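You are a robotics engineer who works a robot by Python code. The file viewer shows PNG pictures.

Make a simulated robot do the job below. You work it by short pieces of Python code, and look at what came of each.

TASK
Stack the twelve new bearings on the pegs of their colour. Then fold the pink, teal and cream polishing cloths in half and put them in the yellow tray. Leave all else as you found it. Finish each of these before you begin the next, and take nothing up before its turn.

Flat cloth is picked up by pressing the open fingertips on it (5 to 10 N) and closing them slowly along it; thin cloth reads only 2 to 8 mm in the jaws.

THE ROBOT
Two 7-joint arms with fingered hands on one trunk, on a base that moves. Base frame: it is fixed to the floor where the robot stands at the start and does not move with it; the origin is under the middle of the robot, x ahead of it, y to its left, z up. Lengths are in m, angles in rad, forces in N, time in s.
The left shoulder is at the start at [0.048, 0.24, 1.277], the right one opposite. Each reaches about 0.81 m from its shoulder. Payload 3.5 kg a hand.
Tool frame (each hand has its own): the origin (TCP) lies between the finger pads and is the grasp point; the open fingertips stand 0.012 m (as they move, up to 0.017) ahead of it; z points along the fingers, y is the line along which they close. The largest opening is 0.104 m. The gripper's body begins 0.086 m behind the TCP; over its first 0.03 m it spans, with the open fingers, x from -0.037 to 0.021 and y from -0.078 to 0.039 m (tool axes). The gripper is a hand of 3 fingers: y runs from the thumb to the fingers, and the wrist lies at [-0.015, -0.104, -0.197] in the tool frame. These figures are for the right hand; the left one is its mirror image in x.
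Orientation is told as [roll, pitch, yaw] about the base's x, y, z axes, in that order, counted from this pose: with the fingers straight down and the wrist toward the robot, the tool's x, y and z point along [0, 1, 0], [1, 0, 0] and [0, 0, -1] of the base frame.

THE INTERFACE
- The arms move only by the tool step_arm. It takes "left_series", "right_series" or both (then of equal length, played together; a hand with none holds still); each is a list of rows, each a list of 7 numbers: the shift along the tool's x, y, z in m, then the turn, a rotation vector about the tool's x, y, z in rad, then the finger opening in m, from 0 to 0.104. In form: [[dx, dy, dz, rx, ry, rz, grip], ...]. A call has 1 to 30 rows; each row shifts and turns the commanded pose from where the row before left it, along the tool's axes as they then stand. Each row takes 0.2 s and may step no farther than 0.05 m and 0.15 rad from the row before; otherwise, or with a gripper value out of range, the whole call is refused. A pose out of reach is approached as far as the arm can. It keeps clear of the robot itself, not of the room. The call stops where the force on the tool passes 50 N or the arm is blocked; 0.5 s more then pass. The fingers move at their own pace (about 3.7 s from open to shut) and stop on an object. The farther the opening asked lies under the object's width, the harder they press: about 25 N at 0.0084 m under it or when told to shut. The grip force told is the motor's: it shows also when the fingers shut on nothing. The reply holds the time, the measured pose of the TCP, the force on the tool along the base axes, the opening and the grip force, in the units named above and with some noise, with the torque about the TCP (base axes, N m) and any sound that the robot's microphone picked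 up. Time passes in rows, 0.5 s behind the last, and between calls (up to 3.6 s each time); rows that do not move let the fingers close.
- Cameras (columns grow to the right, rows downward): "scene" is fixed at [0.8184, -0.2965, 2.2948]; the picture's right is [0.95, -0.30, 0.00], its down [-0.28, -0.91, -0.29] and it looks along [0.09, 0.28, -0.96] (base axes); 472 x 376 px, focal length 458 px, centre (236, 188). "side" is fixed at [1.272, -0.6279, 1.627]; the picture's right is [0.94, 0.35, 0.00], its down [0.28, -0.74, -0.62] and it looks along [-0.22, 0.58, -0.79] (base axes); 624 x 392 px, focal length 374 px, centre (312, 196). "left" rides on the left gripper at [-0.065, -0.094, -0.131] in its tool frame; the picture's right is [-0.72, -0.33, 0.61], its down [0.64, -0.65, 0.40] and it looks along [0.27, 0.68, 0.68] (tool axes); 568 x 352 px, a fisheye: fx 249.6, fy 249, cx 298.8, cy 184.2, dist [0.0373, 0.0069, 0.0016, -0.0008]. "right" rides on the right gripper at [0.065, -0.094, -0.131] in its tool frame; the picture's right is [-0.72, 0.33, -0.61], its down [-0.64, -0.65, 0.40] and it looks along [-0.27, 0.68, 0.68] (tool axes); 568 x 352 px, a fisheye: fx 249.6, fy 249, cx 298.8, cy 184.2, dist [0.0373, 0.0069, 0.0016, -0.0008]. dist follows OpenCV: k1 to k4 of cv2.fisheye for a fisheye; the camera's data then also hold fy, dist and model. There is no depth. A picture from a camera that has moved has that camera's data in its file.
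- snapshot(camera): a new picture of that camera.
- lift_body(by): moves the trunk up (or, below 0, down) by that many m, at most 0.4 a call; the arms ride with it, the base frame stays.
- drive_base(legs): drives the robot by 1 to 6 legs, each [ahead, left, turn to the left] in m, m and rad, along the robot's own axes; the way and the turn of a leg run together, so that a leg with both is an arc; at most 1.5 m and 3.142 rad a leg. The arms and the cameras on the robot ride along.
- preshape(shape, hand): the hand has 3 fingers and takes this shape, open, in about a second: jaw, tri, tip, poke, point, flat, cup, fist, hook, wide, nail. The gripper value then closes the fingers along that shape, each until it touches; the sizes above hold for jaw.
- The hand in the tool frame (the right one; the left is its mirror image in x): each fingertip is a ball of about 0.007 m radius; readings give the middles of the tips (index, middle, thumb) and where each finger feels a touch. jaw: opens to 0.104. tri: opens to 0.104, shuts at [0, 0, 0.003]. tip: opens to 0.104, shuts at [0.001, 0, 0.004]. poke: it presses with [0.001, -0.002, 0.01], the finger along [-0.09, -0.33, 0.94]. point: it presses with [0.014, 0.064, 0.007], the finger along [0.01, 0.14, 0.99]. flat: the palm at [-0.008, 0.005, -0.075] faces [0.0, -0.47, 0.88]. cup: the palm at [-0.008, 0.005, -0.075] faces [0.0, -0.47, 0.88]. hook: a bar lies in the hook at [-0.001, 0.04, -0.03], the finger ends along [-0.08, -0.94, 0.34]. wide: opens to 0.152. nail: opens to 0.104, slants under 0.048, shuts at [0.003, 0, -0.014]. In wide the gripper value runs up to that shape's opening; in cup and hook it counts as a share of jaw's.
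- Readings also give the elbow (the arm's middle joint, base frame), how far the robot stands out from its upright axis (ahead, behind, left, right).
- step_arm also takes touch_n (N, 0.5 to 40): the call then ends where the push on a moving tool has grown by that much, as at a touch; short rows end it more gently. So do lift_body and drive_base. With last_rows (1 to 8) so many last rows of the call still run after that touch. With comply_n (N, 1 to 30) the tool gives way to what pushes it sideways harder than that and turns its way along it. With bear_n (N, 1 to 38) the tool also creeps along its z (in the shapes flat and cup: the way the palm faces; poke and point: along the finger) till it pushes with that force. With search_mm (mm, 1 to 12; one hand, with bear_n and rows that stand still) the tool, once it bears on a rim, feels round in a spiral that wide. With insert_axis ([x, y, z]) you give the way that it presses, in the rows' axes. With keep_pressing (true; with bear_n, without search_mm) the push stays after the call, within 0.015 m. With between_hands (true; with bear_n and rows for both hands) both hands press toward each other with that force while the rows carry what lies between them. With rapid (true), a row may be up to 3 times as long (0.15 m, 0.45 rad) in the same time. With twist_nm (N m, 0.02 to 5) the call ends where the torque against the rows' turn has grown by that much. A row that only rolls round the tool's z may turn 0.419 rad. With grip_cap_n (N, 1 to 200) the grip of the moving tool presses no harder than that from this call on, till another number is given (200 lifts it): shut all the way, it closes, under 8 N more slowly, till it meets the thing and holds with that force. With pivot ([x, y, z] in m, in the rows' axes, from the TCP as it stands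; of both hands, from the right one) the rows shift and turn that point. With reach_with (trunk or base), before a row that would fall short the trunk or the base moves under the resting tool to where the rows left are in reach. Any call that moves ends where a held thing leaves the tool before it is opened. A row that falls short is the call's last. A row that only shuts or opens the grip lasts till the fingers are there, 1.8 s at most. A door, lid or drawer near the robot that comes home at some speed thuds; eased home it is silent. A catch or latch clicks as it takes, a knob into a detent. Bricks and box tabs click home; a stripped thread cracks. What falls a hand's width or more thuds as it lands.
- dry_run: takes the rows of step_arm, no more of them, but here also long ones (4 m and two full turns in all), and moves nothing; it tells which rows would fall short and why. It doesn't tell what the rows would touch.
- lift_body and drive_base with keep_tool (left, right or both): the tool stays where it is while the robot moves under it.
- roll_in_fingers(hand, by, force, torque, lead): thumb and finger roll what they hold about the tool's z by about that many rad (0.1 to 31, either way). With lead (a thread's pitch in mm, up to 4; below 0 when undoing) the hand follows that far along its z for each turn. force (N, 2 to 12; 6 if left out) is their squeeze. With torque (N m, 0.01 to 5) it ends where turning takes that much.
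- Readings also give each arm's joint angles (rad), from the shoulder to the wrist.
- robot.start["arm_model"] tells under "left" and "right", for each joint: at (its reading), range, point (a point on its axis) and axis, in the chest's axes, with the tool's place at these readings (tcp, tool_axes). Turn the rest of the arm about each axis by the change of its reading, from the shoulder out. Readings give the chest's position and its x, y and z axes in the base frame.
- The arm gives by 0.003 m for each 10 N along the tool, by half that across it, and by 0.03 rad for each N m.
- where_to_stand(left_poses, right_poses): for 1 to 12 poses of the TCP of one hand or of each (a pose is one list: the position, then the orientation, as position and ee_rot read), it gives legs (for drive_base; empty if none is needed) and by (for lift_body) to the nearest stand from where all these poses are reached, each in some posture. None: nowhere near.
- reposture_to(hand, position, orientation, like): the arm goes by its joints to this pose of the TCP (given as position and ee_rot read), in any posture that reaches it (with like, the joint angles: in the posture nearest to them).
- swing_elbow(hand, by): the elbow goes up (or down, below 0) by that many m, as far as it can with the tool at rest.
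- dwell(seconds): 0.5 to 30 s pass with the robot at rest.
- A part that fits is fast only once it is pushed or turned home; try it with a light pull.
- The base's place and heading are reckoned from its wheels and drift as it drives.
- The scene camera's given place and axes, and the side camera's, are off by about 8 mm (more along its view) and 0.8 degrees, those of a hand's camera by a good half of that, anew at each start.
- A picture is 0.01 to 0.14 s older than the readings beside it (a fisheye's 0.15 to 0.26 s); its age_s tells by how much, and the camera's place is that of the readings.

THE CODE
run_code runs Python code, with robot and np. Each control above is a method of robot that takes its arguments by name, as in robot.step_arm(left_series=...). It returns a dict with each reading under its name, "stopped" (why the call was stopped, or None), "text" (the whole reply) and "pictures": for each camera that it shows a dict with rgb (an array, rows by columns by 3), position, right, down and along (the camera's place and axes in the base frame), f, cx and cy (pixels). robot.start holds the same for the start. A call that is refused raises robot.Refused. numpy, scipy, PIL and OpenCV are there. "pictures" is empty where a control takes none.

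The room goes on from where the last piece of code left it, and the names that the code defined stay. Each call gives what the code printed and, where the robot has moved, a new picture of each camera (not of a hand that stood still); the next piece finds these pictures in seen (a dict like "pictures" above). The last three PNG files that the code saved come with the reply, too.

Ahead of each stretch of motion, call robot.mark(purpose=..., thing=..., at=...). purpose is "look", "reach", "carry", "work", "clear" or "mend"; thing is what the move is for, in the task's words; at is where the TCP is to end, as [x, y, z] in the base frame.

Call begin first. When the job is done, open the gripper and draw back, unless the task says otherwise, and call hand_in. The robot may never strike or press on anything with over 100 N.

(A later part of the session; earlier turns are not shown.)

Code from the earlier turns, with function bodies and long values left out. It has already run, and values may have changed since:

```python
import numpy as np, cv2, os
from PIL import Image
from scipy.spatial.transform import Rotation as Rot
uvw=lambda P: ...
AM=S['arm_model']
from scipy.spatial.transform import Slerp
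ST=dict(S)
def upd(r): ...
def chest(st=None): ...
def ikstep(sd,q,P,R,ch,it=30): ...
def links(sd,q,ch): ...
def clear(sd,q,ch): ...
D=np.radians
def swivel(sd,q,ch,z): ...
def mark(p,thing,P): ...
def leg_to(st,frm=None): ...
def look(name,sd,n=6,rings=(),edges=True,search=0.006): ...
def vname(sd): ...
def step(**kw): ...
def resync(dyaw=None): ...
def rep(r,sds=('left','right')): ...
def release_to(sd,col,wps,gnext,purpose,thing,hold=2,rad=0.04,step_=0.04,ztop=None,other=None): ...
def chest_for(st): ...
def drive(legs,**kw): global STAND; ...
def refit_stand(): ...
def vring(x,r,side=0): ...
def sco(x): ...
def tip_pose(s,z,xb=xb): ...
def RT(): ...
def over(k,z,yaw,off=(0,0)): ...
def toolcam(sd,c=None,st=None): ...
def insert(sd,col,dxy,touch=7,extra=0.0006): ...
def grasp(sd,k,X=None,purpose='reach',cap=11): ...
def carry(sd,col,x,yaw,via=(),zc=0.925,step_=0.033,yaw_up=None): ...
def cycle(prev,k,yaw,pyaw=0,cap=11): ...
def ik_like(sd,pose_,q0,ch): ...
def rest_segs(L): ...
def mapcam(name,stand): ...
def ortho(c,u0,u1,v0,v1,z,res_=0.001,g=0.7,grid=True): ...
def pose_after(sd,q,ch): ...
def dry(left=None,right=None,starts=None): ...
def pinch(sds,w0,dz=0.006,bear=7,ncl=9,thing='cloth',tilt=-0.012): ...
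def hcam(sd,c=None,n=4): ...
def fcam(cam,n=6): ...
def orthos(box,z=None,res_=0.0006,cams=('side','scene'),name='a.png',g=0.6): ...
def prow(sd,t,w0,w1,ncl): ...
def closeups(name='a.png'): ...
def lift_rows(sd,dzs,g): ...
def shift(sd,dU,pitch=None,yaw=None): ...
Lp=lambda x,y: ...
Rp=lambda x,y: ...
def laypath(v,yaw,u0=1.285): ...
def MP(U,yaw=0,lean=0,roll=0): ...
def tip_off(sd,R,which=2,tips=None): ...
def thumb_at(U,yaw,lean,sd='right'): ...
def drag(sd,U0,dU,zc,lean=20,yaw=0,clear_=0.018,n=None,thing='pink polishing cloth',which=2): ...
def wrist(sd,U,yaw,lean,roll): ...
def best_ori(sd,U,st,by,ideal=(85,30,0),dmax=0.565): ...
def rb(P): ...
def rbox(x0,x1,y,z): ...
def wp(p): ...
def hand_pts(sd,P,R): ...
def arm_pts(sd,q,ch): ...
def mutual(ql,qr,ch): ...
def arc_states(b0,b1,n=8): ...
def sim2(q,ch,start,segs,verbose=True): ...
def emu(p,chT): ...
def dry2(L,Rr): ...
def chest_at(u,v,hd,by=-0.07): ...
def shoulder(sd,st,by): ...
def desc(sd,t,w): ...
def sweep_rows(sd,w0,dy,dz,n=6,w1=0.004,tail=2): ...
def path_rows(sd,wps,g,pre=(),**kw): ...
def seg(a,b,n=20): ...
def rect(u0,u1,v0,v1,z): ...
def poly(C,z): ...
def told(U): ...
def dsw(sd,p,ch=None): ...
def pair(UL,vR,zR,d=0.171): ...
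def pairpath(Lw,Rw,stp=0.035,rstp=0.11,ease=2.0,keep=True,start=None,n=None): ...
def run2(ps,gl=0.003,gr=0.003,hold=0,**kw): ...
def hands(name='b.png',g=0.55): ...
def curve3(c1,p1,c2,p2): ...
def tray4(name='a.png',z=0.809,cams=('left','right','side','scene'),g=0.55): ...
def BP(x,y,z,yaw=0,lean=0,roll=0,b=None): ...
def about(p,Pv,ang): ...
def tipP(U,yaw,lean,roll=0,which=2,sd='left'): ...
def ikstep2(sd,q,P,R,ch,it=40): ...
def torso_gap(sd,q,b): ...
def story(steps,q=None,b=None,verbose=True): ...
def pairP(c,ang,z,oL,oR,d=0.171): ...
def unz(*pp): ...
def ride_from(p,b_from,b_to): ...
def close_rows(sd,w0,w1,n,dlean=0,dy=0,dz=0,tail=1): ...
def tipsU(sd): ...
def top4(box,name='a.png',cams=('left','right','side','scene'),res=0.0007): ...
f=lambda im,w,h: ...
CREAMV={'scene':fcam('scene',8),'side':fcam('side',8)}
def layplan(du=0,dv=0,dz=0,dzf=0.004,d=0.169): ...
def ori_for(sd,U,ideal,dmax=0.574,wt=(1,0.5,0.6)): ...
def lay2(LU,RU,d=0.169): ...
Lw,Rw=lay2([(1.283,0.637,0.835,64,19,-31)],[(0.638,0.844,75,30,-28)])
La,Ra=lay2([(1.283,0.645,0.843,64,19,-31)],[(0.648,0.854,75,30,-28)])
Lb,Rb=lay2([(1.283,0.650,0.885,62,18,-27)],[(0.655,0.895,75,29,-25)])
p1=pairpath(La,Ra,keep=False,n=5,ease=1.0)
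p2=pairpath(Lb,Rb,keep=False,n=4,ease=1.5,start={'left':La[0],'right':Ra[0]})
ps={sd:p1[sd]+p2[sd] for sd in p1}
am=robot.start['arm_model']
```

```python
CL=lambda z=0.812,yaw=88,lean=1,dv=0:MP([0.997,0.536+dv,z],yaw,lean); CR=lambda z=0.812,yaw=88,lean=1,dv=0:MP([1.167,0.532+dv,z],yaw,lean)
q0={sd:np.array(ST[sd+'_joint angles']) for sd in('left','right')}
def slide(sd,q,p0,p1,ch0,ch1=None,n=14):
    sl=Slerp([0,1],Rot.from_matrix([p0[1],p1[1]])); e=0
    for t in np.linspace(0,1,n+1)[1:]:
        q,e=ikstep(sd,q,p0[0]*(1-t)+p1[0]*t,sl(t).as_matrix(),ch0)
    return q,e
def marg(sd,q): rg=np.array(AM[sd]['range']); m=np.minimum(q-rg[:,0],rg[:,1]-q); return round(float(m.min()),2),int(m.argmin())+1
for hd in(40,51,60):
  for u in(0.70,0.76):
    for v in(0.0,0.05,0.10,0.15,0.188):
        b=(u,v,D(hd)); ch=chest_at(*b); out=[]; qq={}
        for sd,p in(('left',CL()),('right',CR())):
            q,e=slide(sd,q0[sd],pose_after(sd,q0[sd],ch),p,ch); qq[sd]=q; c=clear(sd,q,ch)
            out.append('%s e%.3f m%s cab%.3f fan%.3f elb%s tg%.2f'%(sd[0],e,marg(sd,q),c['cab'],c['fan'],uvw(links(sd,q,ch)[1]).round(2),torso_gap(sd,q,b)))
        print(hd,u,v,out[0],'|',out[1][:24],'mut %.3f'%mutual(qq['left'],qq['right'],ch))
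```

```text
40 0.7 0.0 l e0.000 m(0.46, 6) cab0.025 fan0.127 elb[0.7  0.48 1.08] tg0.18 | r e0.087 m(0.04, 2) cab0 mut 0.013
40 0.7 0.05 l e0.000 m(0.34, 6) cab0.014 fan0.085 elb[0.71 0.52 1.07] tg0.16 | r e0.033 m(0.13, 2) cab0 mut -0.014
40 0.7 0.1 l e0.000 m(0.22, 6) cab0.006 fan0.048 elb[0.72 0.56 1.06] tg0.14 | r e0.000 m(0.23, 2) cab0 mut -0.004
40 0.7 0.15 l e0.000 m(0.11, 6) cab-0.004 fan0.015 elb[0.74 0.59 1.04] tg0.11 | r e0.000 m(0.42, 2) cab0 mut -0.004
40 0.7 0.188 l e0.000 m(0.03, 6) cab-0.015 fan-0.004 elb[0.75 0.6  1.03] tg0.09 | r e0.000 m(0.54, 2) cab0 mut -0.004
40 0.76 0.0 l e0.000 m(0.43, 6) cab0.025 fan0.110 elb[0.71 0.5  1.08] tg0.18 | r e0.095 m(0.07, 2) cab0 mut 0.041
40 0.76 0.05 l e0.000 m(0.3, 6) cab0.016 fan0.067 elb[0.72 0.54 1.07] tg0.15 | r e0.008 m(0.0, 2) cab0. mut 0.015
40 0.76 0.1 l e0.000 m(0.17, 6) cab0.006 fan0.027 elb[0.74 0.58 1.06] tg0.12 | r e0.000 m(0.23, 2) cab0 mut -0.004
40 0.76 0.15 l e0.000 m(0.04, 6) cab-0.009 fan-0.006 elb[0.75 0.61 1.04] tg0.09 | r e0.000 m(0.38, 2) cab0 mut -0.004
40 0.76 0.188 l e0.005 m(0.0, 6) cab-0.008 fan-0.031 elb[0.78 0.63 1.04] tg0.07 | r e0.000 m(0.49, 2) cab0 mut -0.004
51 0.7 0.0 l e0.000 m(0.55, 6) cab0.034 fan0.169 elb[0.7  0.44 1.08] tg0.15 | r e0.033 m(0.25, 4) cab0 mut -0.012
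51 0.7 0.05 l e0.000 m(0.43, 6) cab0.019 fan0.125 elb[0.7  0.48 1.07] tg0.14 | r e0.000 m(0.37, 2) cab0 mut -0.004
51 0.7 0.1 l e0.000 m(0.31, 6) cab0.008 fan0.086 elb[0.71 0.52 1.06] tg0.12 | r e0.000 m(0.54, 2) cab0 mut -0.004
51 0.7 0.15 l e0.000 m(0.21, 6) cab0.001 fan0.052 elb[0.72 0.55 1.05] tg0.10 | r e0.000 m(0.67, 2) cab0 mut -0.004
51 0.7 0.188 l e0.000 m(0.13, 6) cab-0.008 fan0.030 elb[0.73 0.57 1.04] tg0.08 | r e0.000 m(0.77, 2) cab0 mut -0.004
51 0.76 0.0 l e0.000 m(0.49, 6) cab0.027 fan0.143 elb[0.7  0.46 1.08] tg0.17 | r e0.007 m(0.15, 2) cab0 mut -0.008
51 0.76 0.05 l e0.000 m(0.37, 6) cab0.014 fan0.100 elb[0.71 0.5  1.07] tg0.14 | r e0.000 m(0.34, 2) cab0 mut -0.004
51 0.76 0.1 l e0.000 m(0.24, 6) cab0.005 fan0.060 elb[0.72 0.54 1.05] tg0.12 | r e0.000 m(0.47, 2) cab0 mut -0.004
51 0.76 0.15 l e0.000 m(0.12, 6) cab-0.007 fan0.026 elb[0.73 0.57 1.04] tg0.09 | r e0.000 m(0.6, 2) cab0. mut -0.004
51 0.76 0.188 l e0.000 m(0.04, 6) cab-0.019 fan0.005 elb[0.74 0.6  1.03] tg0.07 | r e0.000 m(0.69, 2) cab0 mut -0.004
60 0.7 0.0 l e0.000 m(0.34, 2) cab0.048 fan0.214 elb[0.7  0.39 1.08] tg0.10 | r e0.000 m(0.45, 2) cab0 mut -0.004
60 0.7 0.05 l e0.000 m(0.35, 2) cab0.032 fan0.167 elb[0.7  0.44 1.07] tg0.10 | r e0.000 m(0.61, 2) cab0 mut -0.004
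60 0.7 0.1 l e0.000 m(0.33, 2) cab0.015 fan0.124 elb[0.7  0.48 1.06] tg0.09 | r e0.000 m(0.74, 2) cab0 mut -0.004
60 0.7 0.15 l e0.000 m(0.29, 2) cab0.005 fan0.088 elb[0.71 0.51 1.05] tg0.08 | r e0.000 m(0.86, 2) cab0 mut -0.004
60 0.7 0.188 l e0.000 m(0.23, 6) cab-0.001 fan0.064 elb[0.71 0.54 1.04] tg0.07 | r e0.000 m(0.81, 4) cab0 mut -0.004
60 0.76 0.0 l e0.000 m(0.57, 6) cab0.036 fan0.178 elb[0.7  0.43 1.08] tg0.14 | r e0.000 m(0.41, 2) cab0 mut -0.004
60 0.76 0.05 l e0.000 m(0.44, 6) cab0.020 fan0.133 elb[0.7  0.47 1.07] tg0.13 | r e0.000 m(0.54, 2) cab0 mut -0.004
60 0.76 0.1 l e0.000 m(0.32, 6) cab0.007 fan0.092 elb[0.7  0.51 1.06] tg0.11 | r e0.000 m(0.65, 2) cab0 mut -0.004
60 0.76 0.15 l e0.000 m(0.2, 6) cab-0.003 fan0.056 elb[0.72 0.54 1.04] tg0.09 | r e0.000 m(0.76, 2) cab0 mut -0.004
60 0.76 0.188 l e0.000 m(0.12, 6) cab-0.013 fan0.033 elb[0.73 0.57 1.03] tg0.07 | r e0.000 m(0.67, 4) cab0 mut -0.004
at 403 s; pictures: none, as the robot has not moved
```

```python
CL=lambda z=0.812,yaw=88,lean=1,dv=0:MP([0.996,0.536+dv,z],yaw,lean); CR=lambda z=0.812,yaw=88,lean=1,dv=0:MP([1.169,0.532+dv,z],yaw,lean)
for b in [(0.761,0.188,D(51.3)),(0.761,0.188,D(60)),(0.761,0.188,D(66)),(0.761,0.12,D(51.3)),(0.761,0.07,D(51.3))]:
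    ch=chest_at(*b); q,e=slide('left',q0['left'],pose_after('left',q0['left'],ch),CL(),ch); print(np.round([b[0],b[1],np.degrees(b[2])],3))
    for z in(1.05,1.08,1.11,1.14,1.17,1.20,1.24):
        q2=swivel('left',q,ch,z); c=clear('left',q2,ch); print('   ',uvw(links('left',q2,ch)[1]).round(3),marg('left',q2),c['cab'],c['fan'],q2.round(2))
```

```text
[ 0.761  0.188 51.3  ]
    [0.755 0.606 1.05 ] (0.09, 6) 0.003 -0.003 [ 1.17  0.18 -1.72  1.79  0.51 -1.92  2.26]
    [0.771 0.615 1.08 ] (0.16, 6) 0.022 0.005 [ 1.29  0.15 -1.85  1.79  0.65 -1.84  2.38]
    [0.788 0.617 1.11 ] (0.25, 6) 0.042 0.023 [ 1.41  0.11 -1.97  1.79  0.76 -1.76  2.48]
    [0.804 0.614 1.139] (0.34, 6) 0.058 0.025 [ 1.52  0.06 -2.09  1.79  0.87 -1.66  2.57]
    [0.823 0.605 1.17 ] (0.34, 7) 0.061 0.035 [ 1.63 -0.02 -2.21  1.79  0.98 -1.55  2.66]
    [0.841 0.589 1.199] (0.24, 3) 0.061 0.053 [ 1.74 -0.1  -2.32  1.79  1.08 -1.42  2.73]
    [0.867 0.551 1.238] (0.08, 3) 0.061 0.097 [ 1.89 -0.27 -2.48  1.79  1.23 -1.21  2.83]
[ 0.761  0.188 60.   ]
    [0.734 0.577 1.05 ] (0.15, 6) 0.003 0.025 [ 1.17  0.02 -1.72  1.65  0.48 -1.85  2.14]
    [0.748 0.586 1.08 ] (0.23, 6) 0.021 0.027 [ 1.29 -0.01 -1.85  1.65  0.63 -1.78  2.26]
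    [0.762 0.59  1.109] (0.31, 6) 0.039 0.042 [ 1.4  -0.05 -1.97  1.65  0.75 -1.7   2.36]
    [0.779 0.587 1.14 ] (0.3, 2) 0.053 0.048 [ 1.52 -0.1  -2.09  1.65  0.88 -1.6   2.46]
    [0.796 0.579 1.17 ] (0.23, 2) 0.061 0.056 [ 1.63 -0.17 -2.2   1.65  0.99 -1.49  2.54]
    [0.814 0.562 1.2  ] (0.14, 2) 0.061 0.074 [ 1.74 -0.27 -2.32  1.65  1.11 -1.35  2.62]
    [0.837 0.531 1.233] (0.0, 2) 0.061 0.108 [ 1.88 -0.4  -2.46  1.65  1.26 -1.17  2.69]
[ 0.761  0.188 66.   ]
    [0.72  0.554 1.048] (0.2, 6) 0.002 0.048 [ 1.15 -0.09 -1.72  1.56  0.45 -1.81  2.05]
    [0.734 0.565 1.08 ] (0.27, 6) 0.021 0.047 [ 1.29 -0.12 -1.86  1.56  0.61 -1.73  2.18]
    [0.747 0.569 1.109] (0.24, 2) 0.035 0.059 [ 1.4  -0.16 -1.97  1.56  0.75 -1.65  2.28]
    [0.763 0.567 1.14 ] (0.19, 2) 0.049 0.068 [ 1.52 -0.21 -2.09  1.56  0.88 -1.55  2.38]
    [0.779 0.558 1.169] (0.12, 2) 0.061 0.077 [ 1.62 -0.28 -2.2   1.56  1.   -1.44  2.45]
    [0.798 0.541 1.2  ] (0.02, 2) 0.061 0.094 [ 1.75 -0.38 -2.33  1.56  1.14 -1.3   2.53]
    [0.802 0.536 1.206] (0.0, 2) 0.061 0.099 [ 1.77 -0.4  -2.35  1.56  1.17 -1.27  2.55]
[ 0.761  0.12  51.3  ]
    [0.722 0.557 1.05 ] (0.2, 6) 0.003 0.045 [ 1.15  0.3  -1.6   1.73  0.44 -1.81  2.07]
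    [0.735 0.568 1.08 ] (0.26, 6) 0.021 0.044 [ 1.28  0.29 -1.75  1.73  0.57 -1.74  2.19]
    [0.751 0.573 1.11 ] (0.34, 6) 0.036 0.056 [ 1.4   0.26 -1.91  1.73  0.69 -1.66  2.3 ]
    [0.768 0.573 1.14 ] (0.43, 6) 0.05 0.062 [ 1.52  0.21 -2.05  1.73  0.8  -1.57  2.39]
    [0.786 0.567 1.169] (0.38, 3) 0.061 0.068 [ 1.63  0.14 -2.18  1.73  0.9  -1.47  2.48]
    [0.806 0.554 1.199] (0.24, 3) 0.061 0.081 [ 1.74  0.06 -2.32  1.73  1.   -1.35  2.57]
    [0.839 0.52  1.239] (0.04, 3) 0.061 0.119 [ 1.89 -0.12 -2.53  1.73  1.16 -1.13  2.69]
[ 0.761  0.07  51.3  ]
    [0.704 0.514 1.05 ] (0.29, 6) 0.003 0.087 [ 1.13  0.37 -1.51  1.66  0.41 -1.71  1.93]
    [0.715 0.527 1.08 ] (0.35, 6) 0.021 0.082 [ 1.26  0.36 -1.69  1.66  0.54 -1.65  2.05]
    [0.729 0.534 1.11 ] (0.43, 6) 0.033 0.088 [ 1.39  0.34 -1.85  1.66  0.66 -1.58  2.16]
    [0.745 0.536 1.14 ] (0.52, 6) 0.046 0.099 [ 1.51  0.3  -2.01  1.66  0.77 -1.49  2.26]
    [0.763 0.531 1.169] (0.39, 3) 0.06 0.104 [ 1.63  0.23 -2.17  1.66  0.87 -1.39  2.35]
    [0.786 0.52  1.2  ] (0.23, 3) 0.061 0.115 [ 1.74  0.14 -2.34  1.66  0.98 -1.26  2.45]
    [0.823 0.487 1.24 ] (-0.01, 3) 0.061 0.149 [ 1.89 -0.04 -2.58  1.66  1.14 -1.04  2.59]
at 403 s; pictures: none, as the robot has not moved
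```

```python
LU=[(1.10,0.51,0.945,72,4,-6),(1.272,0.478,0.945,55,7,-17),(1.276,0.492,0.908,56,9,-19),(1.282,0.553,0.879,64,16,-20),(1.284,0.606,0.867,66,19,-24),(1.283,0.640,0.861,66,20,-28),(1.283,0.634,0.841,64,19,-31)]
RU=[(0.495,0.945,84,5,-3),(0.455,0.945,77,13,-8),(0.474,0.910,78,15,-8),(0.545,0.885,82,20,-11),(0.603,0.873,80,26,-18),(0.642,0.867,77,30,-26),(0.634,0.849,75,30,-27)]
Lw,Rw=lay2(LU,RU,0.173)
app=([MP([1.17,0.60,0.90],68,10,-14),CL(0.87,84),CL(0.825)],[MP([1.36,0.60,0.91],80,17,-13),CR(0.885,87),CR(0.825)])
for zs in(1.11,1.125,1.14):
    print('=== swing',zs)
    q,w=story([('swing',zs),('go',app),('go',([CL(0.812,dv=0.03)],[CR(0.812,dv=0.03)])),('go',([CL(0.93,86,3,0.015),Lw[0],Lw[1]],[CR(0.93,88,3,0.015),Rw[0],Rw[1]])),('go',(Lw[2:],Rw[2:]))])
```

```text
=== swing 1.11
swing cab/fan/wall/mutual/torso [0.065 0.094 0.081 0.047 0.096] err 0.0000 
   L [1.28 0.65 0.89] elb [0.85 0.55 1.11] [ 1.38 -0.19 -1.8   0.73  0.31 -0.68  2.  ] 
   R [1.45 0.65 0.9 ] elb [1.18 0.26 1.04] [ 1.03  0.17 -0.42  0.69  0.17 -0.32 -0.13]
go cab/fan/wall/mutual/torso [ 0.032  0.003  0.087 -0.001  0.068] err 0.0002 
   L [0.99 0.54 0.83] elb [0.77 0.62 1.09] [ 1.32  0.15 -1.83  1.82  0.67 -1.87  2.38] 
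   R [1.16 0.53 0.82] elb [1.15 0.15 0.96] [ 0.59  0.34 -0.61  1.71  0.55 -1.22  0.02]
go cab/fan/wall/mutual/torso [ 0.027  0.003  0.248 -0.001  0.076] err 0.0001 
   L [0.99 0.57 0.81] elb [0.76 0.63 1.09] [ 1.32  0.21 -1.85  1.77  0.65 -1.78  2.33] 
   R [1.16 0.56 0.81] elb [1.14 0.18 0.96] [ 0.65  0.27 -0.63  1.56  0.53 -1.16 -0.01]
go cab/fan/wall/mutual/torso [ 0.035 -0.006  0.086 -0.001  0.074] err 0.0002 
   L [1.26 0.48 0.95] elb [0.88 0.53 1.15] [ 1.52 -0.31 -1.69  1.09  0.65 -1.18  1.79] 
   R [1.43 0.45 0.94] elb [1.23 0.1  1.02] [ 0.74  0.66 -0.2   1.47  0.89 -1.11 -0.38]
go cab/fan/wall/mutual/torso [0.037 0.103 0.079 0.045 0.073] err 0.0002 
   L [1.27 0.63 0.84] elb [0.85 0.53 1.08] [ 1.27 -0.25 -1.87  0.6   0.11 -0.6   2.26] 
   R [1.45 0.63 0.85] elb [1.15 0.27 1.03] [ 0.97  0.06 -0.1   0.57  0.23 -0.16 -0.55]
=== swing 1.125
swing cab/fan/wall/mutual/torso [0.08  0.104 0.081 0.047 0.098] err 0.0000 
   L [1.28 0.65 0.89] elb [0.86 0.55 1.12] [ 1.45 -0.21 -1.97  0.73  0.4  -0.65  2.11] 
   R [1.45 0.65 0.9 ] elb [1.18 0.26 1.04] [ 1.03  0.17 -0.42  0.69  0.17 -0.32 -0.13]
go cab/fan/wall/mutual/torso [ 0.059  0.002  0.087 -0.001  0.068] err 0.0002 
   L [0.99 0.54 0.83] elb [0.79 0.62 1.13] [ 1.48  0.1  -2.    1.82  0.83 -1.74  2.52] 
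   R [1.16 0.53 0.82] elb [1.15 0.15 0.96] [ 0.59  0.34 -0.61  1.71  0.55 -1.22  0.02]
go cab/fan/wall/mutual/torso [ 0.049  0.007  0.246 -0.001  0.076] err 0.0001 
   L [0.99 0.57 0.81] elb [0.78 0.63 1.13] [ 1.48  0.15 -2.03  1.77  0.8  -1.66  2.46] 
   R [1.16 0.56 0.81] elb [1.14 0.18 0.96] [ 0.65  0.27 -0.63  1.56  0.53 -1.16 -0.01]
go cab/fan/wall/mutual/torso [ 0.057 -0.005  0.086 -0.001  0.074] err 0.0001 
   L [1.26 0.48 0.95] elb [0.88 0.53 1.18] [ 1.61 -0.33 -1.81  1.09  0.76 -1.12  1.86] 
   R [1.43 0.45 0.94] elb [1.23 0.1  1.02] [ 0.74  0.66 -0.2   1.47  0.89 -1.11 -0.38]
go cab/fan/wall/mutual/torso [0.047 0.108 0.079 0.045 0.076] err 0.0002 
   L [1.27 0.63 0.84] elb [0.86 0.53 1.09] [ 1.32 -0.27 -2.03  0.6   0.19 -0.59  2.35] 
   R [1.45 0.63 0.85] elb [1.15 0.27 1.03] [ 0.97  0.06 -0.1   0.57  0.23 -0.16 -0.55]
=== swing 1.14
swing cab/fan/wall/mutual/torso [0.096 0.107 0.081 0.047 0.098] err 0.0000 
   L [1.28 0.65 0.89] elb [0.86 0.55 1.14] [ 1.52 -0.25 -2.16  0.73  0.51 -0.62  2.24] 
   R [1.45 0.65 0.9 ] elb [1.18 0.26 1.04] [ 1.03  0.17 -0.42  0.69  0.17 -0.32 -0.13]
go cab/fan/wall/mutual/torso [ 0.062  0.017  0.087 -0.001  0.068] err 0.0002 
   L [0.99 0.54 0.83] elb [0.82 0.61 1.18] [ 1.65 -0.   -2.18  1.82  0.99 -1.57  2.65] 
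   R [1.16 0.53 0.82] elb [1.15 0.15 0.96] [ 0.59  0.34 -0.61  1.71  0.55 -1.22  0.02]
go cab/fan/wall/mutual/torso [ 0.06   0.018  0.256 -0.001  0.076] err 0.0001 
   L [0.99 0.57 0.81] elb [0.81 0.62 1.17] [ 1.64  0.05 -2.21  1.77  0.96 -1.5   2.59] 
   R [1.16 0.56 0.81] elb [1.14 0.18 0.96] [ 0.65  0.27 -0.63  1.56  0.53 -1.16 -0.01]
go cab/fan/wall/mutual/torso [ 0.06   0.009  0.086 -0.001  0.074] err 0.0001 
   L [1.26 0.48 0.95] elb [0.89 0.52 1.2 ] [ 1.73 -0.36 -1.97  1.09  0.91 -1.03  1.96] 
   R [1.43 0.45 0.94] elb [1.23 0.1  1.02] [ 0.74  0.66 -0.2   1.47  0.89 -1.11 -0.38]
go cab/fan/wall/mutual/torso [0.058 0.117 0.079 0.045 0.076] err 0.0002 
   L [1.27 0.63 0.84] elb [0.86 0.52 1.1 ] [ 1.37 -0.3  -2.22  0.6   0.3  -0.57  2.47] 
   R [1.45 0.63 0.85] elb [1.15 0.27 1.03] [ 0.97  0.06 -0.1   0.57  0.23 -0.16 -0.55]
at 403 s; pictures: none, as the robot has not moved
```

```python
bC=(0.759,0.095,D(52)); bT=(0.761,0.189,D(52))
LUa=[(1.11,0.50,0.945,73,4,-6),(1.272,0.452,0.94,60,9,-17),(1.280,0.464,0.903,62,13,-20)]
RUa=[(0.487,0.945,84,6,-3),(0.437,0.945,79,16,-9),(0.452,0.907,81,19,-11)]
La,Ra=lay2(LUa,RUa,0.173)
LUb=[(1.284,0.606,0.868,66,19,-24),(1.283,0.640,0.861,66,20,-28),(1.283,0.634,0.841,64,19,-31)]
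RUb=[(0.603,0.873,80,26,-18),(0.642,0.867,77,30,-26),(0.634,0.849,75,30,-27)]
Lb,Rb=lay2(LUb,RUb,0.173)
app=([MP([1.15,0.548,0.895],72,10,-14),CL(0.865,84),CL(0.825)],[MP([1.34,0.546,0.905],81,17,-13),CR(0.885,87),CR(0.825)])
for zs in(None,1.11,1.125):
    print('=== swing',zs)
    q,w=story(([('swing',zs)] if zs else [])+[('ride',bC),('go',app),('go',([CL(0.812,dv=0.03)],[CR(0.812,dv=0.03)])),('go',([CL(0.93,86,3,0.015)]+La,[CR(0.93,88,3,0.015)]+Ra)),('ride',bT),('go',(Lb,Rb))])
```

```text
=== swing None
ride cab/fan/wall/mutual/torso [0.047 0.093 0.082 0.047 0.09 ] err 0.0000 
   L [1.27 0.56 0.89] elb [0.84 0.46 1.09] [ 1.3  -0.18 -1.58  0.73  0.18 -0.7   1.86] 
   R [1.44 0.56 0.9 ] elb [1.17 0.17 1.04] [ 1.03  0.17 -0.42  0.69  0.17 -0.32 -0.13]
go cab/fan/wall/mutual/torso [ 0.016  0.059  0.095 -0.001  0.084] err 0.0002 
   L [0.99 0.54 0.83] elb [0.71 0.54 1.06] [ 1.19  0.32 -1.59  1.71  0.48 -1.77  2.01] 
   R [1.16 0.53 0.82] elb [1.13 0.15 0.99] [ 0.8   0.12 -0.63  1.29  0.51 -1.13 -0.07]
go cab/fan/wall/mutual/torso [ 0.012  0.061  0.318 -0.001  0.081] err 0.0002 
   L [0.99 0.57 0.81] elb [0.71 0.54 1.06] [ 1.19  0.35 -1.59  1.62  0.47 -1.67  1.96] 
   R [1.16 0.56 0.81] elb [1.12 0.18 1.  ] [ 0.88  0.03 -0.64  1.06  0.52 -1.02 -0.11]
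go cab/fan/wall/mutual/torso [ 0.019  0.058  0.082 -0.001  0.077] err 0.0002 
   L [1.27 0.46 0.9 ] elb [0.86 0.43 1.1 ] [ 1.32 -0.29 -1.57  0.88  0.31 -1.05  1.77] 
   R [1.44 0.45 0.91] elb [1.22 0.08 1.02] [ 0.88  0.46 -0.28  1.1   0.88 -0.84 -0.62]
ride cab/fan/wall/mutual/torso [0.062 0.119 0.08  0.071 0.077] err 0.0000 
   L [1.27 0.56 0.9 ] elb [0.86 0.52 1.1 ] [ 1.32 -0.29 -1.57  0.88  0.31 -1.05  1.77] 
   R [1.44 0.55 0.91] elb [1.22 0.18 1.02] [ 0.88  0.46 -0.28  1.1   0.88 -0.84 -0.62]
go cab/fan/wall/mutual/torso [0.025 0.103 0.08  0.045 0.066] err 0.0001 
   L [1.27 0.63 0.84] elb [0.85 0.52 1.07] [ 1.2  -0.26 -1.65  0.56 -0.02 -0.58  2.12] 
   R [1.45 0.63 0.85] elb [1.15 0.27 1.02] [ 0.94  0.08 -0.09  0.63  0.21 -0.19 -0.53]
=== swing 1.11
swing cab/fan/wall/mutual/torso [0.065 0.094 0.081 0.047 0.096] err 0.0000 
   L [1.28 0.65 0.89] elb [0.85 0.55 1.11] [ 1.38 -0.19 -1.8   0.73  0.31 -0.68  2.  ] 
   R [1.45 0.65 0.9 ] elb [1.18 0.26 1.04] [ 1.03  0.17 -0.42  0.69  0.17 -0.32 -0.13]
ride cab/fan/wall/mutual/torso [0.065 0.101 0.082 0.047 0.096] err 0.0000 
   L [1.27 0.56 0.89] elb [0.84 0.46 1.11] [ 1.38 -0.19 -1.8   0.73  0.31 -0.68  2.  ] 
   R [1.44 0.56 0.9 ] elb [1.17 0.17 1.04] [ 1.03  0.17 -0.42  0.69  0.17 -0.32 -0.13]
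go cab/fan/wall/mutual/torso [ 0.04   0.07   0.095 -0.001  0.084] err 0.0002 
   L [0.99 0.54 0.83] elb [0.73 0.55 1.11] [ 1.39  0.3  -1.83  1.71  0.67 -1.66  2.19] 
   R [1.16 0.53 0.82] elb [1.13 0.15 0.99] [ 0.8   0.12 -0.63  1.29  0.51 -1.13 -0.07]
go cab/fan/wall/mutual/torso [ 0.031  0.068  0.318 -0.001  0.081] err 0.0002 
   L [0.99 0.57 0.81] elb [0.73 0.56 1.11] [ 1.38  0.33 -1.84  1.62  0.65 -1.57  2.13] 
   R [1.16 0.56 0.81] elb [1.12 0.18 1.  ] [ 0.88  0.03 -0.64  1.06  0.52 -1.02 -0.11]
go cab/fan/wall/mutual/torso [ 0.039  0.063  0.082 -0.001  0.083] err 0.0002 
   L [1.27 0.46 0.9 ] elb [0.87 0.43 1.13] [ 1.43 -0.3  -1.76  0.88  0.47 -1.01  1.89] 
   R [1.44 0.45 0.91] elb [1.22 0.08 1.02] [ 0.88  0.46 -0.28  1.1   0.88 -0.84 -0.62]
ride cab/fan/wall/mutual/torso [0.085 0.129 0.08  0.071 0.084] err 0.0000 
   L [1.27 0.56 0.9 ] elb [0.87 0.53 1.13] [ 1.43 -0.3  -1.76  0.88  0.47 -1.01  1.89] 
   R [1.44 0.55 0.91] elb [1.22 0.18 1.02] [ 0.88  0.46 -0.28  1.1   0.88 -0.84 -0.62]
go cab/fan/wall/mutual/torso [0.036 0.107 0.08  0.045 0.07 ] err 0.0001 
   L [1.27 0.63 0.84] elb [0.85 0.52 1.08] [ 1.26 -0.27 -1.86  0.56  0.1  -0.58  2.24] 
   R [1.45 0.63 0.85] elb [1.15 0.27 1.02] [ 0.94  0.08 -0.09  0.63  0.21 -0.19 -0.53]
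=== swing 1.125
swing cab/fan/wall/mutual/torso [0.08  0.104 0.081 0.047 0.098] err 0.0000 
   L [1.28 0.65 0.89] elb [0.86 0.55 1.12] [ 1.45 -0.21 -1.97  0.73  0.4  -0.65  2.11] 
   R [1.45 0.65 0.9 ] elb [1.18 0.26 1.04] [ 1.03  0.17 -0.42  0.69  0.17 -0.32 -0.13]
ride cab/fan/wall/mutual/torso [0.079 0.11  0.082 0.047 0.098] err 0.0000 
   L [1.27 0.56 0.89] elb [0.85 0.46 1.12] [ 1.45 -0.21 -1.97  0.73  0.4  -0.65  2.11] 
   R [1.44 0.56 0.9 ] elb [1.17 0.17 1.04] [ 1.03  0.17 -0.42  0.69  0.17 -0.32 -0.13]
go cab/fan/wall/mutual/torso [ 0.057  0.07   0.095 -0.001  0.084] err 0.0002 
   L [0.99 0.54 0.83] elb [0.75 0.55 1.15] [ 1.54  0.24 -2.02  1.71  0.8  -1.55  2.31] 
   R [1.16 0.53 0.82] elb [1.13 0.15 0.99] [ 0.8   0.12 -0.63  1.29  0.51 -1.13 -0.07]
go cab/fan/wall/mutual/torso [ 0.047  0.077  0.317 -0.001  0.081] err 0.0002 
   L [0.99 0.57 0.81] elb [0.74 0.56 1.14] [ 1.53  0.27 -2.03  1.62  0.78 -1.46  2.25] 
   R [1.16 0.56 0.81] elb [1.12 0.18 1.  ] [ 0.88  0.03 -0.64  1.06  0.52 -1.02 -0.11]
go cab/fan/wall/mutual/torso [ 0.055  0.065  0.082 -0.001  0.083] err 0.0002 
   L [1.27 0.46 0.9 ] elb [0.87 0.43 1.14] [ 1.51 -0.33 -1.92  0.88  0.6  -0.96  1.98] 
   R [1.44 0.45 0.91] elb [1.22 0.08 1.02] [ 0.88  0.46 -0.28  1.1   0.88 -0.84 -0.62]
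ride cab/fan/wall/mutual/torso [0.104 0.129 0.08  0.071 0.086] err 0.0000 
   L [1.27 0.56 0.9 ] elb [0.87 0.53 1.14] [ 1.51 -0.33 -1.92  0.88  0.6  -0.96  1.98] 
   R [1.44 0.55 0.91] elb [1.22 0.18 1.02] [ 0.88  0.46 -0.28  1.1   0.88 -0.84 -0.62]
go cab/fan/wall/mutual/torso [0.046 0.112 0.08  0.045 0.072] err 0.0001 
   L [1.27 0.63 0.84] elb [0.86 0.52 1.09] [ 1.31 -0.29 -2.04  0.56  0.21 -0.57  2.34] 
   R [1.45 0.63 0.85] elb [1.15 0.27 1.02] [ 0.94  0.08 -0.09  0.63  0.21 -0.19 -0.53]
at 403 s; pictures: none, as the robot has not moved
```

```python
mark('reach','cream polishing cloth',CL(0.825)[0])
r=upd(robot.swing_elbow(hand='left',by=0.03)); rep(r,['left']); print(r.get('stopped'))
q,w=story([('ride',bC),('go',app),('go',([CL(0.812,dv=0.03)],[CR(0.812,dv=0.03)]))])
r=drive([leg_to(bC)]); rep(r)
for sd in('left','right'): look(vname(sd),sd)
refit_stand(); print(tipsU('left'),tipsU('right'))
tray4()
```

```text
t 404.1 stopped: None {}
  left uvz [1.2724 0.6505 0.8853] rpy [-27.3 -18.1  62.3] F [0.1, -0.9, -1.1] w 0.0232 gf 0.0 elb [0.85 0.56 1.12] q [ 1.42 -0.2  -1.9   0.74  0.36 -0.67  2.07]
None
ride cab/fan/wall/mutual/torso [0.075 0.106 0.082 0.046 0.098] err 0.0000 
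   L [1.27 0.56 0.89] elb [0.85 0.46 1.12] [ 1.42 -0.2  -1.9   0.74  0.36 -0.67  2.07] 
   R [1.44 0.56 0.9 ] elb [1.17 0.17 1.04] [ 1.03  0.17 -0.42  0.7   0.17 -0.32 -0.13]
go cab/fan/wall/mutual/torso [ 0.05   0.069  0.095 -0.001  0.084] err 0.0002 
   L [0.99 0.54 0.83] elb [0.74 0.56 1.13] [ 1.48  0.27 -1.94  1.71  0.75 -1.59  2.26] 
   R [1.16 0.53 0.82] elb [1.13 0.15 0.99] [ 0.8   0.12 -0.63  1.29  0.51 -1.13 -0.07]
go cab/fan/wall/mutual/torso [ 0.04   0.077  0.317 -0.001  0.081] err 0.0002 
   L [0.99 0.57 0.81] elb [0.74 0.56 1.13] [ 1.47  0.3  -1.96  1.62  0.73 -1.51  2.2 ] 
   R [1.16 0.56 0.81] elb [1.12 0.18 1.  ] [ 0.88  0.04 -0.64  1.06  0.52 -1.02 -0.11]
base [0.7542 0.0972] 52.134839008325805
t 405.5 stopped: None {}
  left uvz [1.2639 0.564  0.8855] rpy [-27.2 -18.1  63. ] F [-0.1, -1.1, -0.7] w 0.0232 gf 0.1 elb [0.84 0.46 1.12] q [ 1.42 -0.2  -1.9   0.74  0.36 -0.67  2.07]
  right uvz [1.4331 0.5701 0.8952] rpy [-24.7 -28.9  75.6] F [0.9, -1.3, 1.2] w 0.0258 gf 0.0 elb [1.17 0.18 1.04] q [ 1.04  0.17 -0.43  0.7   0.18 -0.33 -0.13]
 edges 5
 edges 0
 stand [ 0.0066 -0.0018  0.0003]
[[1.286, 0.577, 0.891], [1.273, 0.587, 0.884], [1.263, 0.546, 0.877]] [[1.441, 0.59, 0.899], [1.456, 0.583, 0.905], [1.437, 0.553, 0.883]]
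at 405 s; pictures: scene, right, left, side, a.png
```

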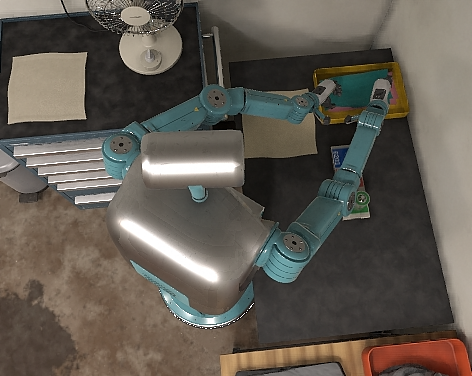

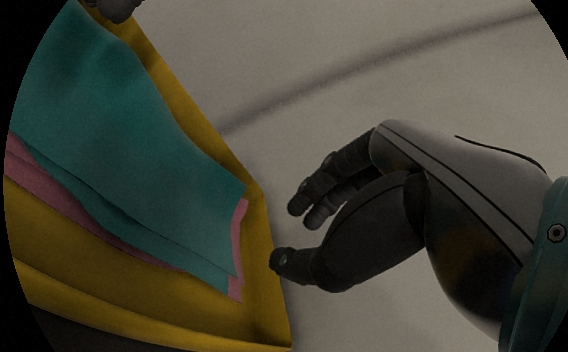

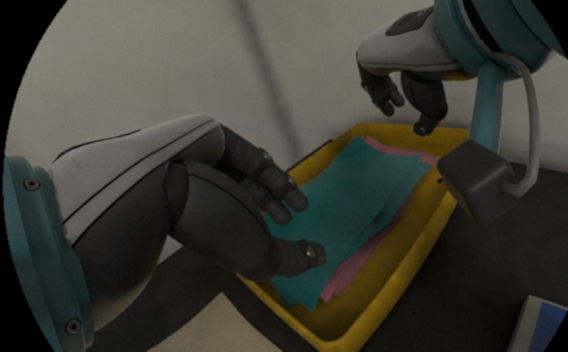

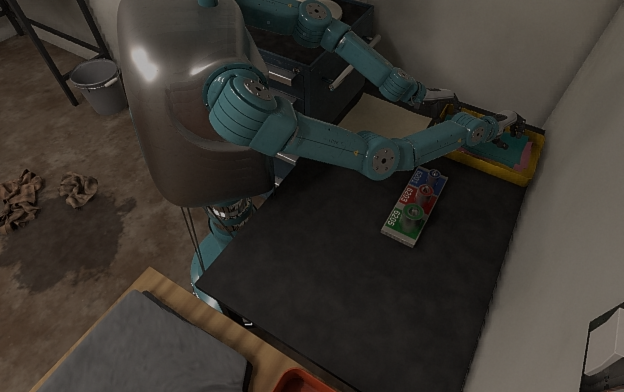

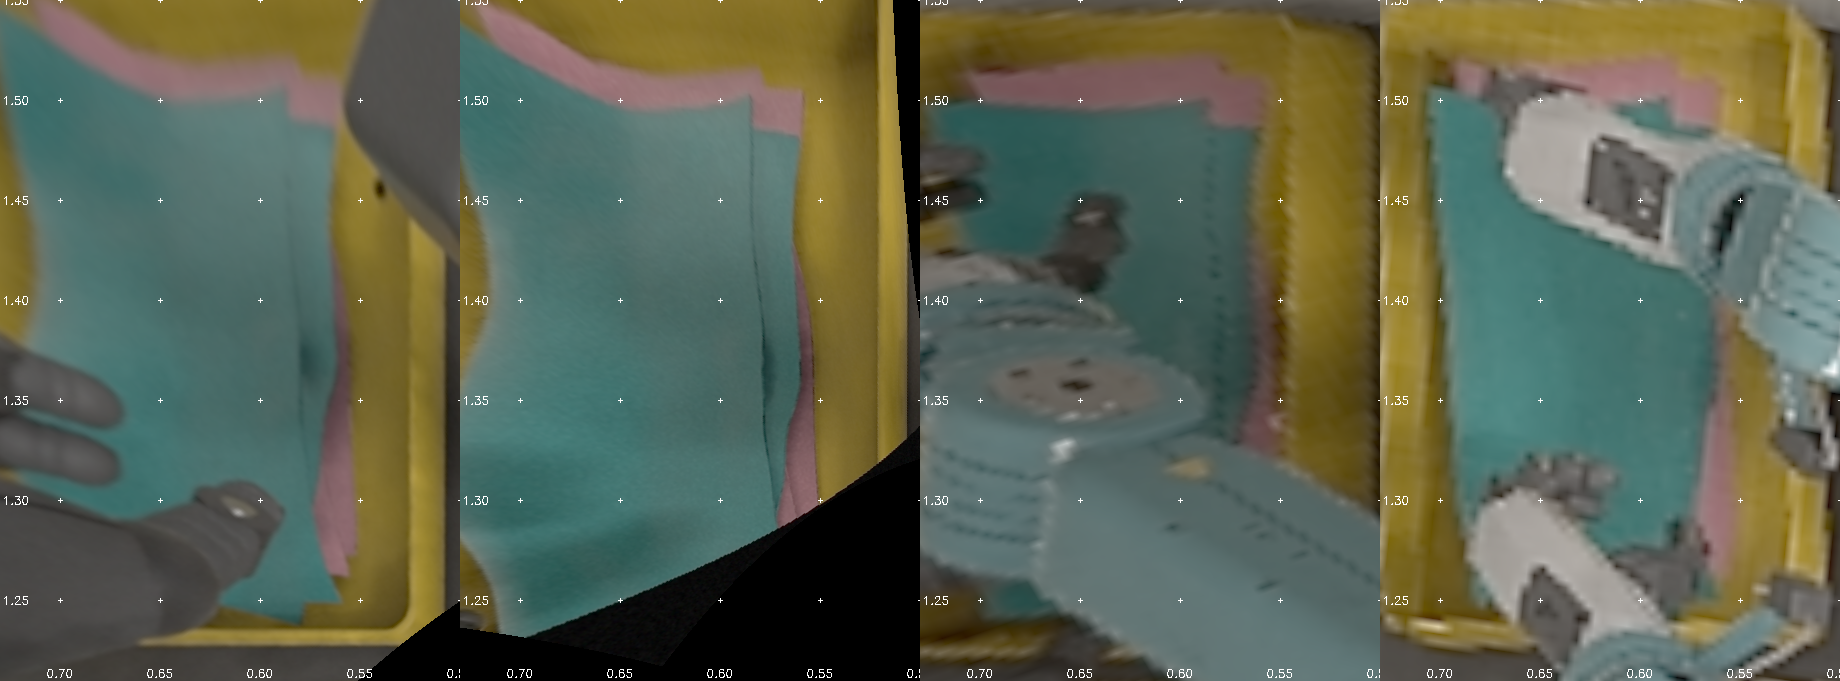

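```python
app=([MP([1.15,0.548,0.895],72,10,-14),CL(0.868,84),CL(0.838,87.5)],[MP([1.335,0.548,0.905],81,17,-13),CR(0.885,87),CR(0.838,88.5)])
q,w=story([('go',app)])
ps=pairpath(app[0],app[1],stp=0.03,ease=2.5,keep=False); t=dry2(ps['left'],ps['right']); print(len(ps['left']),t)
print([round(float(uvw(p[0])[2]),3) for p in ps['right']],[round(float(uvw(p[0])[0]),3) for p in ps['right']])
```

```text
go cab/fan/wall/mutual/torso [0.06  0.07  0.102 0.001 0.091] err 0.0002 
   L [0.99 0.54 0.84] elb [0.74 0.56 1.14] [ 1.5   0.26 -1.92  1.7   0.77 -1.61  2.24] 
   R [1.16 0.53 0.84] elb [1.13 0.15 0.99] [ 0.82  0.14 -0.61  1.31  0.54 -1.16 -0.08]
14 ['every row is in reach']
[0.896, 0.899, 0.902, 0.904, 0.905, 0.905, 0.904, 0.901, 0.898, 0.893, 0.886, 0.867, 0.845, 0.838] [1.428, 1.414, 1.39, 1.365, 1.339, 1.311, 1.275, 1.237, 1.202, 1.175, 1.163, 1.162, 1.162, 1.162]
at 405 s; pictures: scene, side
```

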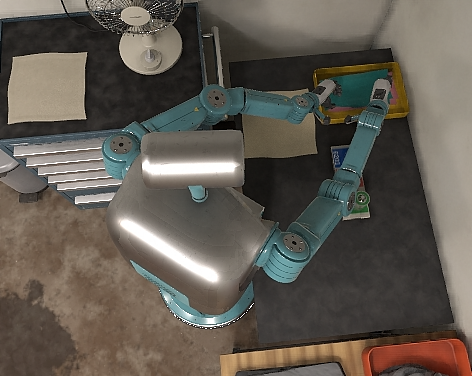

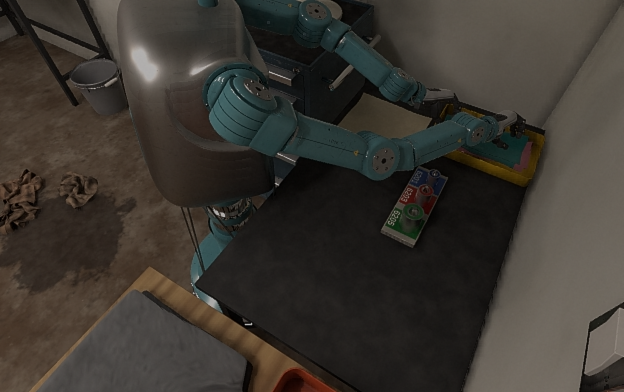

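```python
mark('reach','cream polishing cloth',app[0][-1][0])
r=run2(ps,gl=0.066,gr=0.066)
print(clear('left',np.array(ST['left_joint angles']),chest()))
for sd in('left','right'): look(vname(sd),sd)
refit_stand(); print(tipsU('left'),tipsU('right')); print(ST['left_fingertips'],ST['right_fingertips'])
hands('b.png')
top4((0.92,1.24,0.37,0.70),cams=('left','right','scene'),res=0.0006)
```

```text
t 408.8 stopped: None {}
  left uvz [0.9891 0.5367 0.8375] rpy [-0.  -0.9 87.4] F [-0.1, 0.6, 0.7] w 0.0692 gf 0.1 elb [0.73 0.56 1.11] q [ 1.42  0.28 -1.81  1.72  0.7  -1.68  2.17]
  right uvz [1.1615 0.5328 0.8383] rpy [ 0.2 -0.7 88.2] F [0.2, -0.3, 0.9] w 0.0642 gf 0.0 elb [1.15 0.15 1.  ] q [ 0.87  0.21 -0.73  1.33  0.61 -1.13  0.02]
{'cab': 0.049, 'fan': 0.07, 'wall': 0.317, 'tab': 0.078}
 edges 0
 edges 0
 stand [ 0.0066 -0.0018  0.0003]
[[1.003, 0.577, 0.835], [0.987, 0.577, 0.834], [0.993, 0.495, 0.833]] [[1.163, 0.573, 0.835], [1.181, 0.571, 0.835], [1.167, 0.491, 0.835]]
[[-0.0055, 0.0409, 0.0036], [0.0106, 0.0399, 0.0044], [0.0011, -0.041, 0.0039]] [[0.0063, 0.0401, 0.0041], [-0.0112, 0.0391, 0.004], [-0.0003, -0.0413, 0.0026]]
at 409 s; pictures: scene, right, left, side, b.png, a.png
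```

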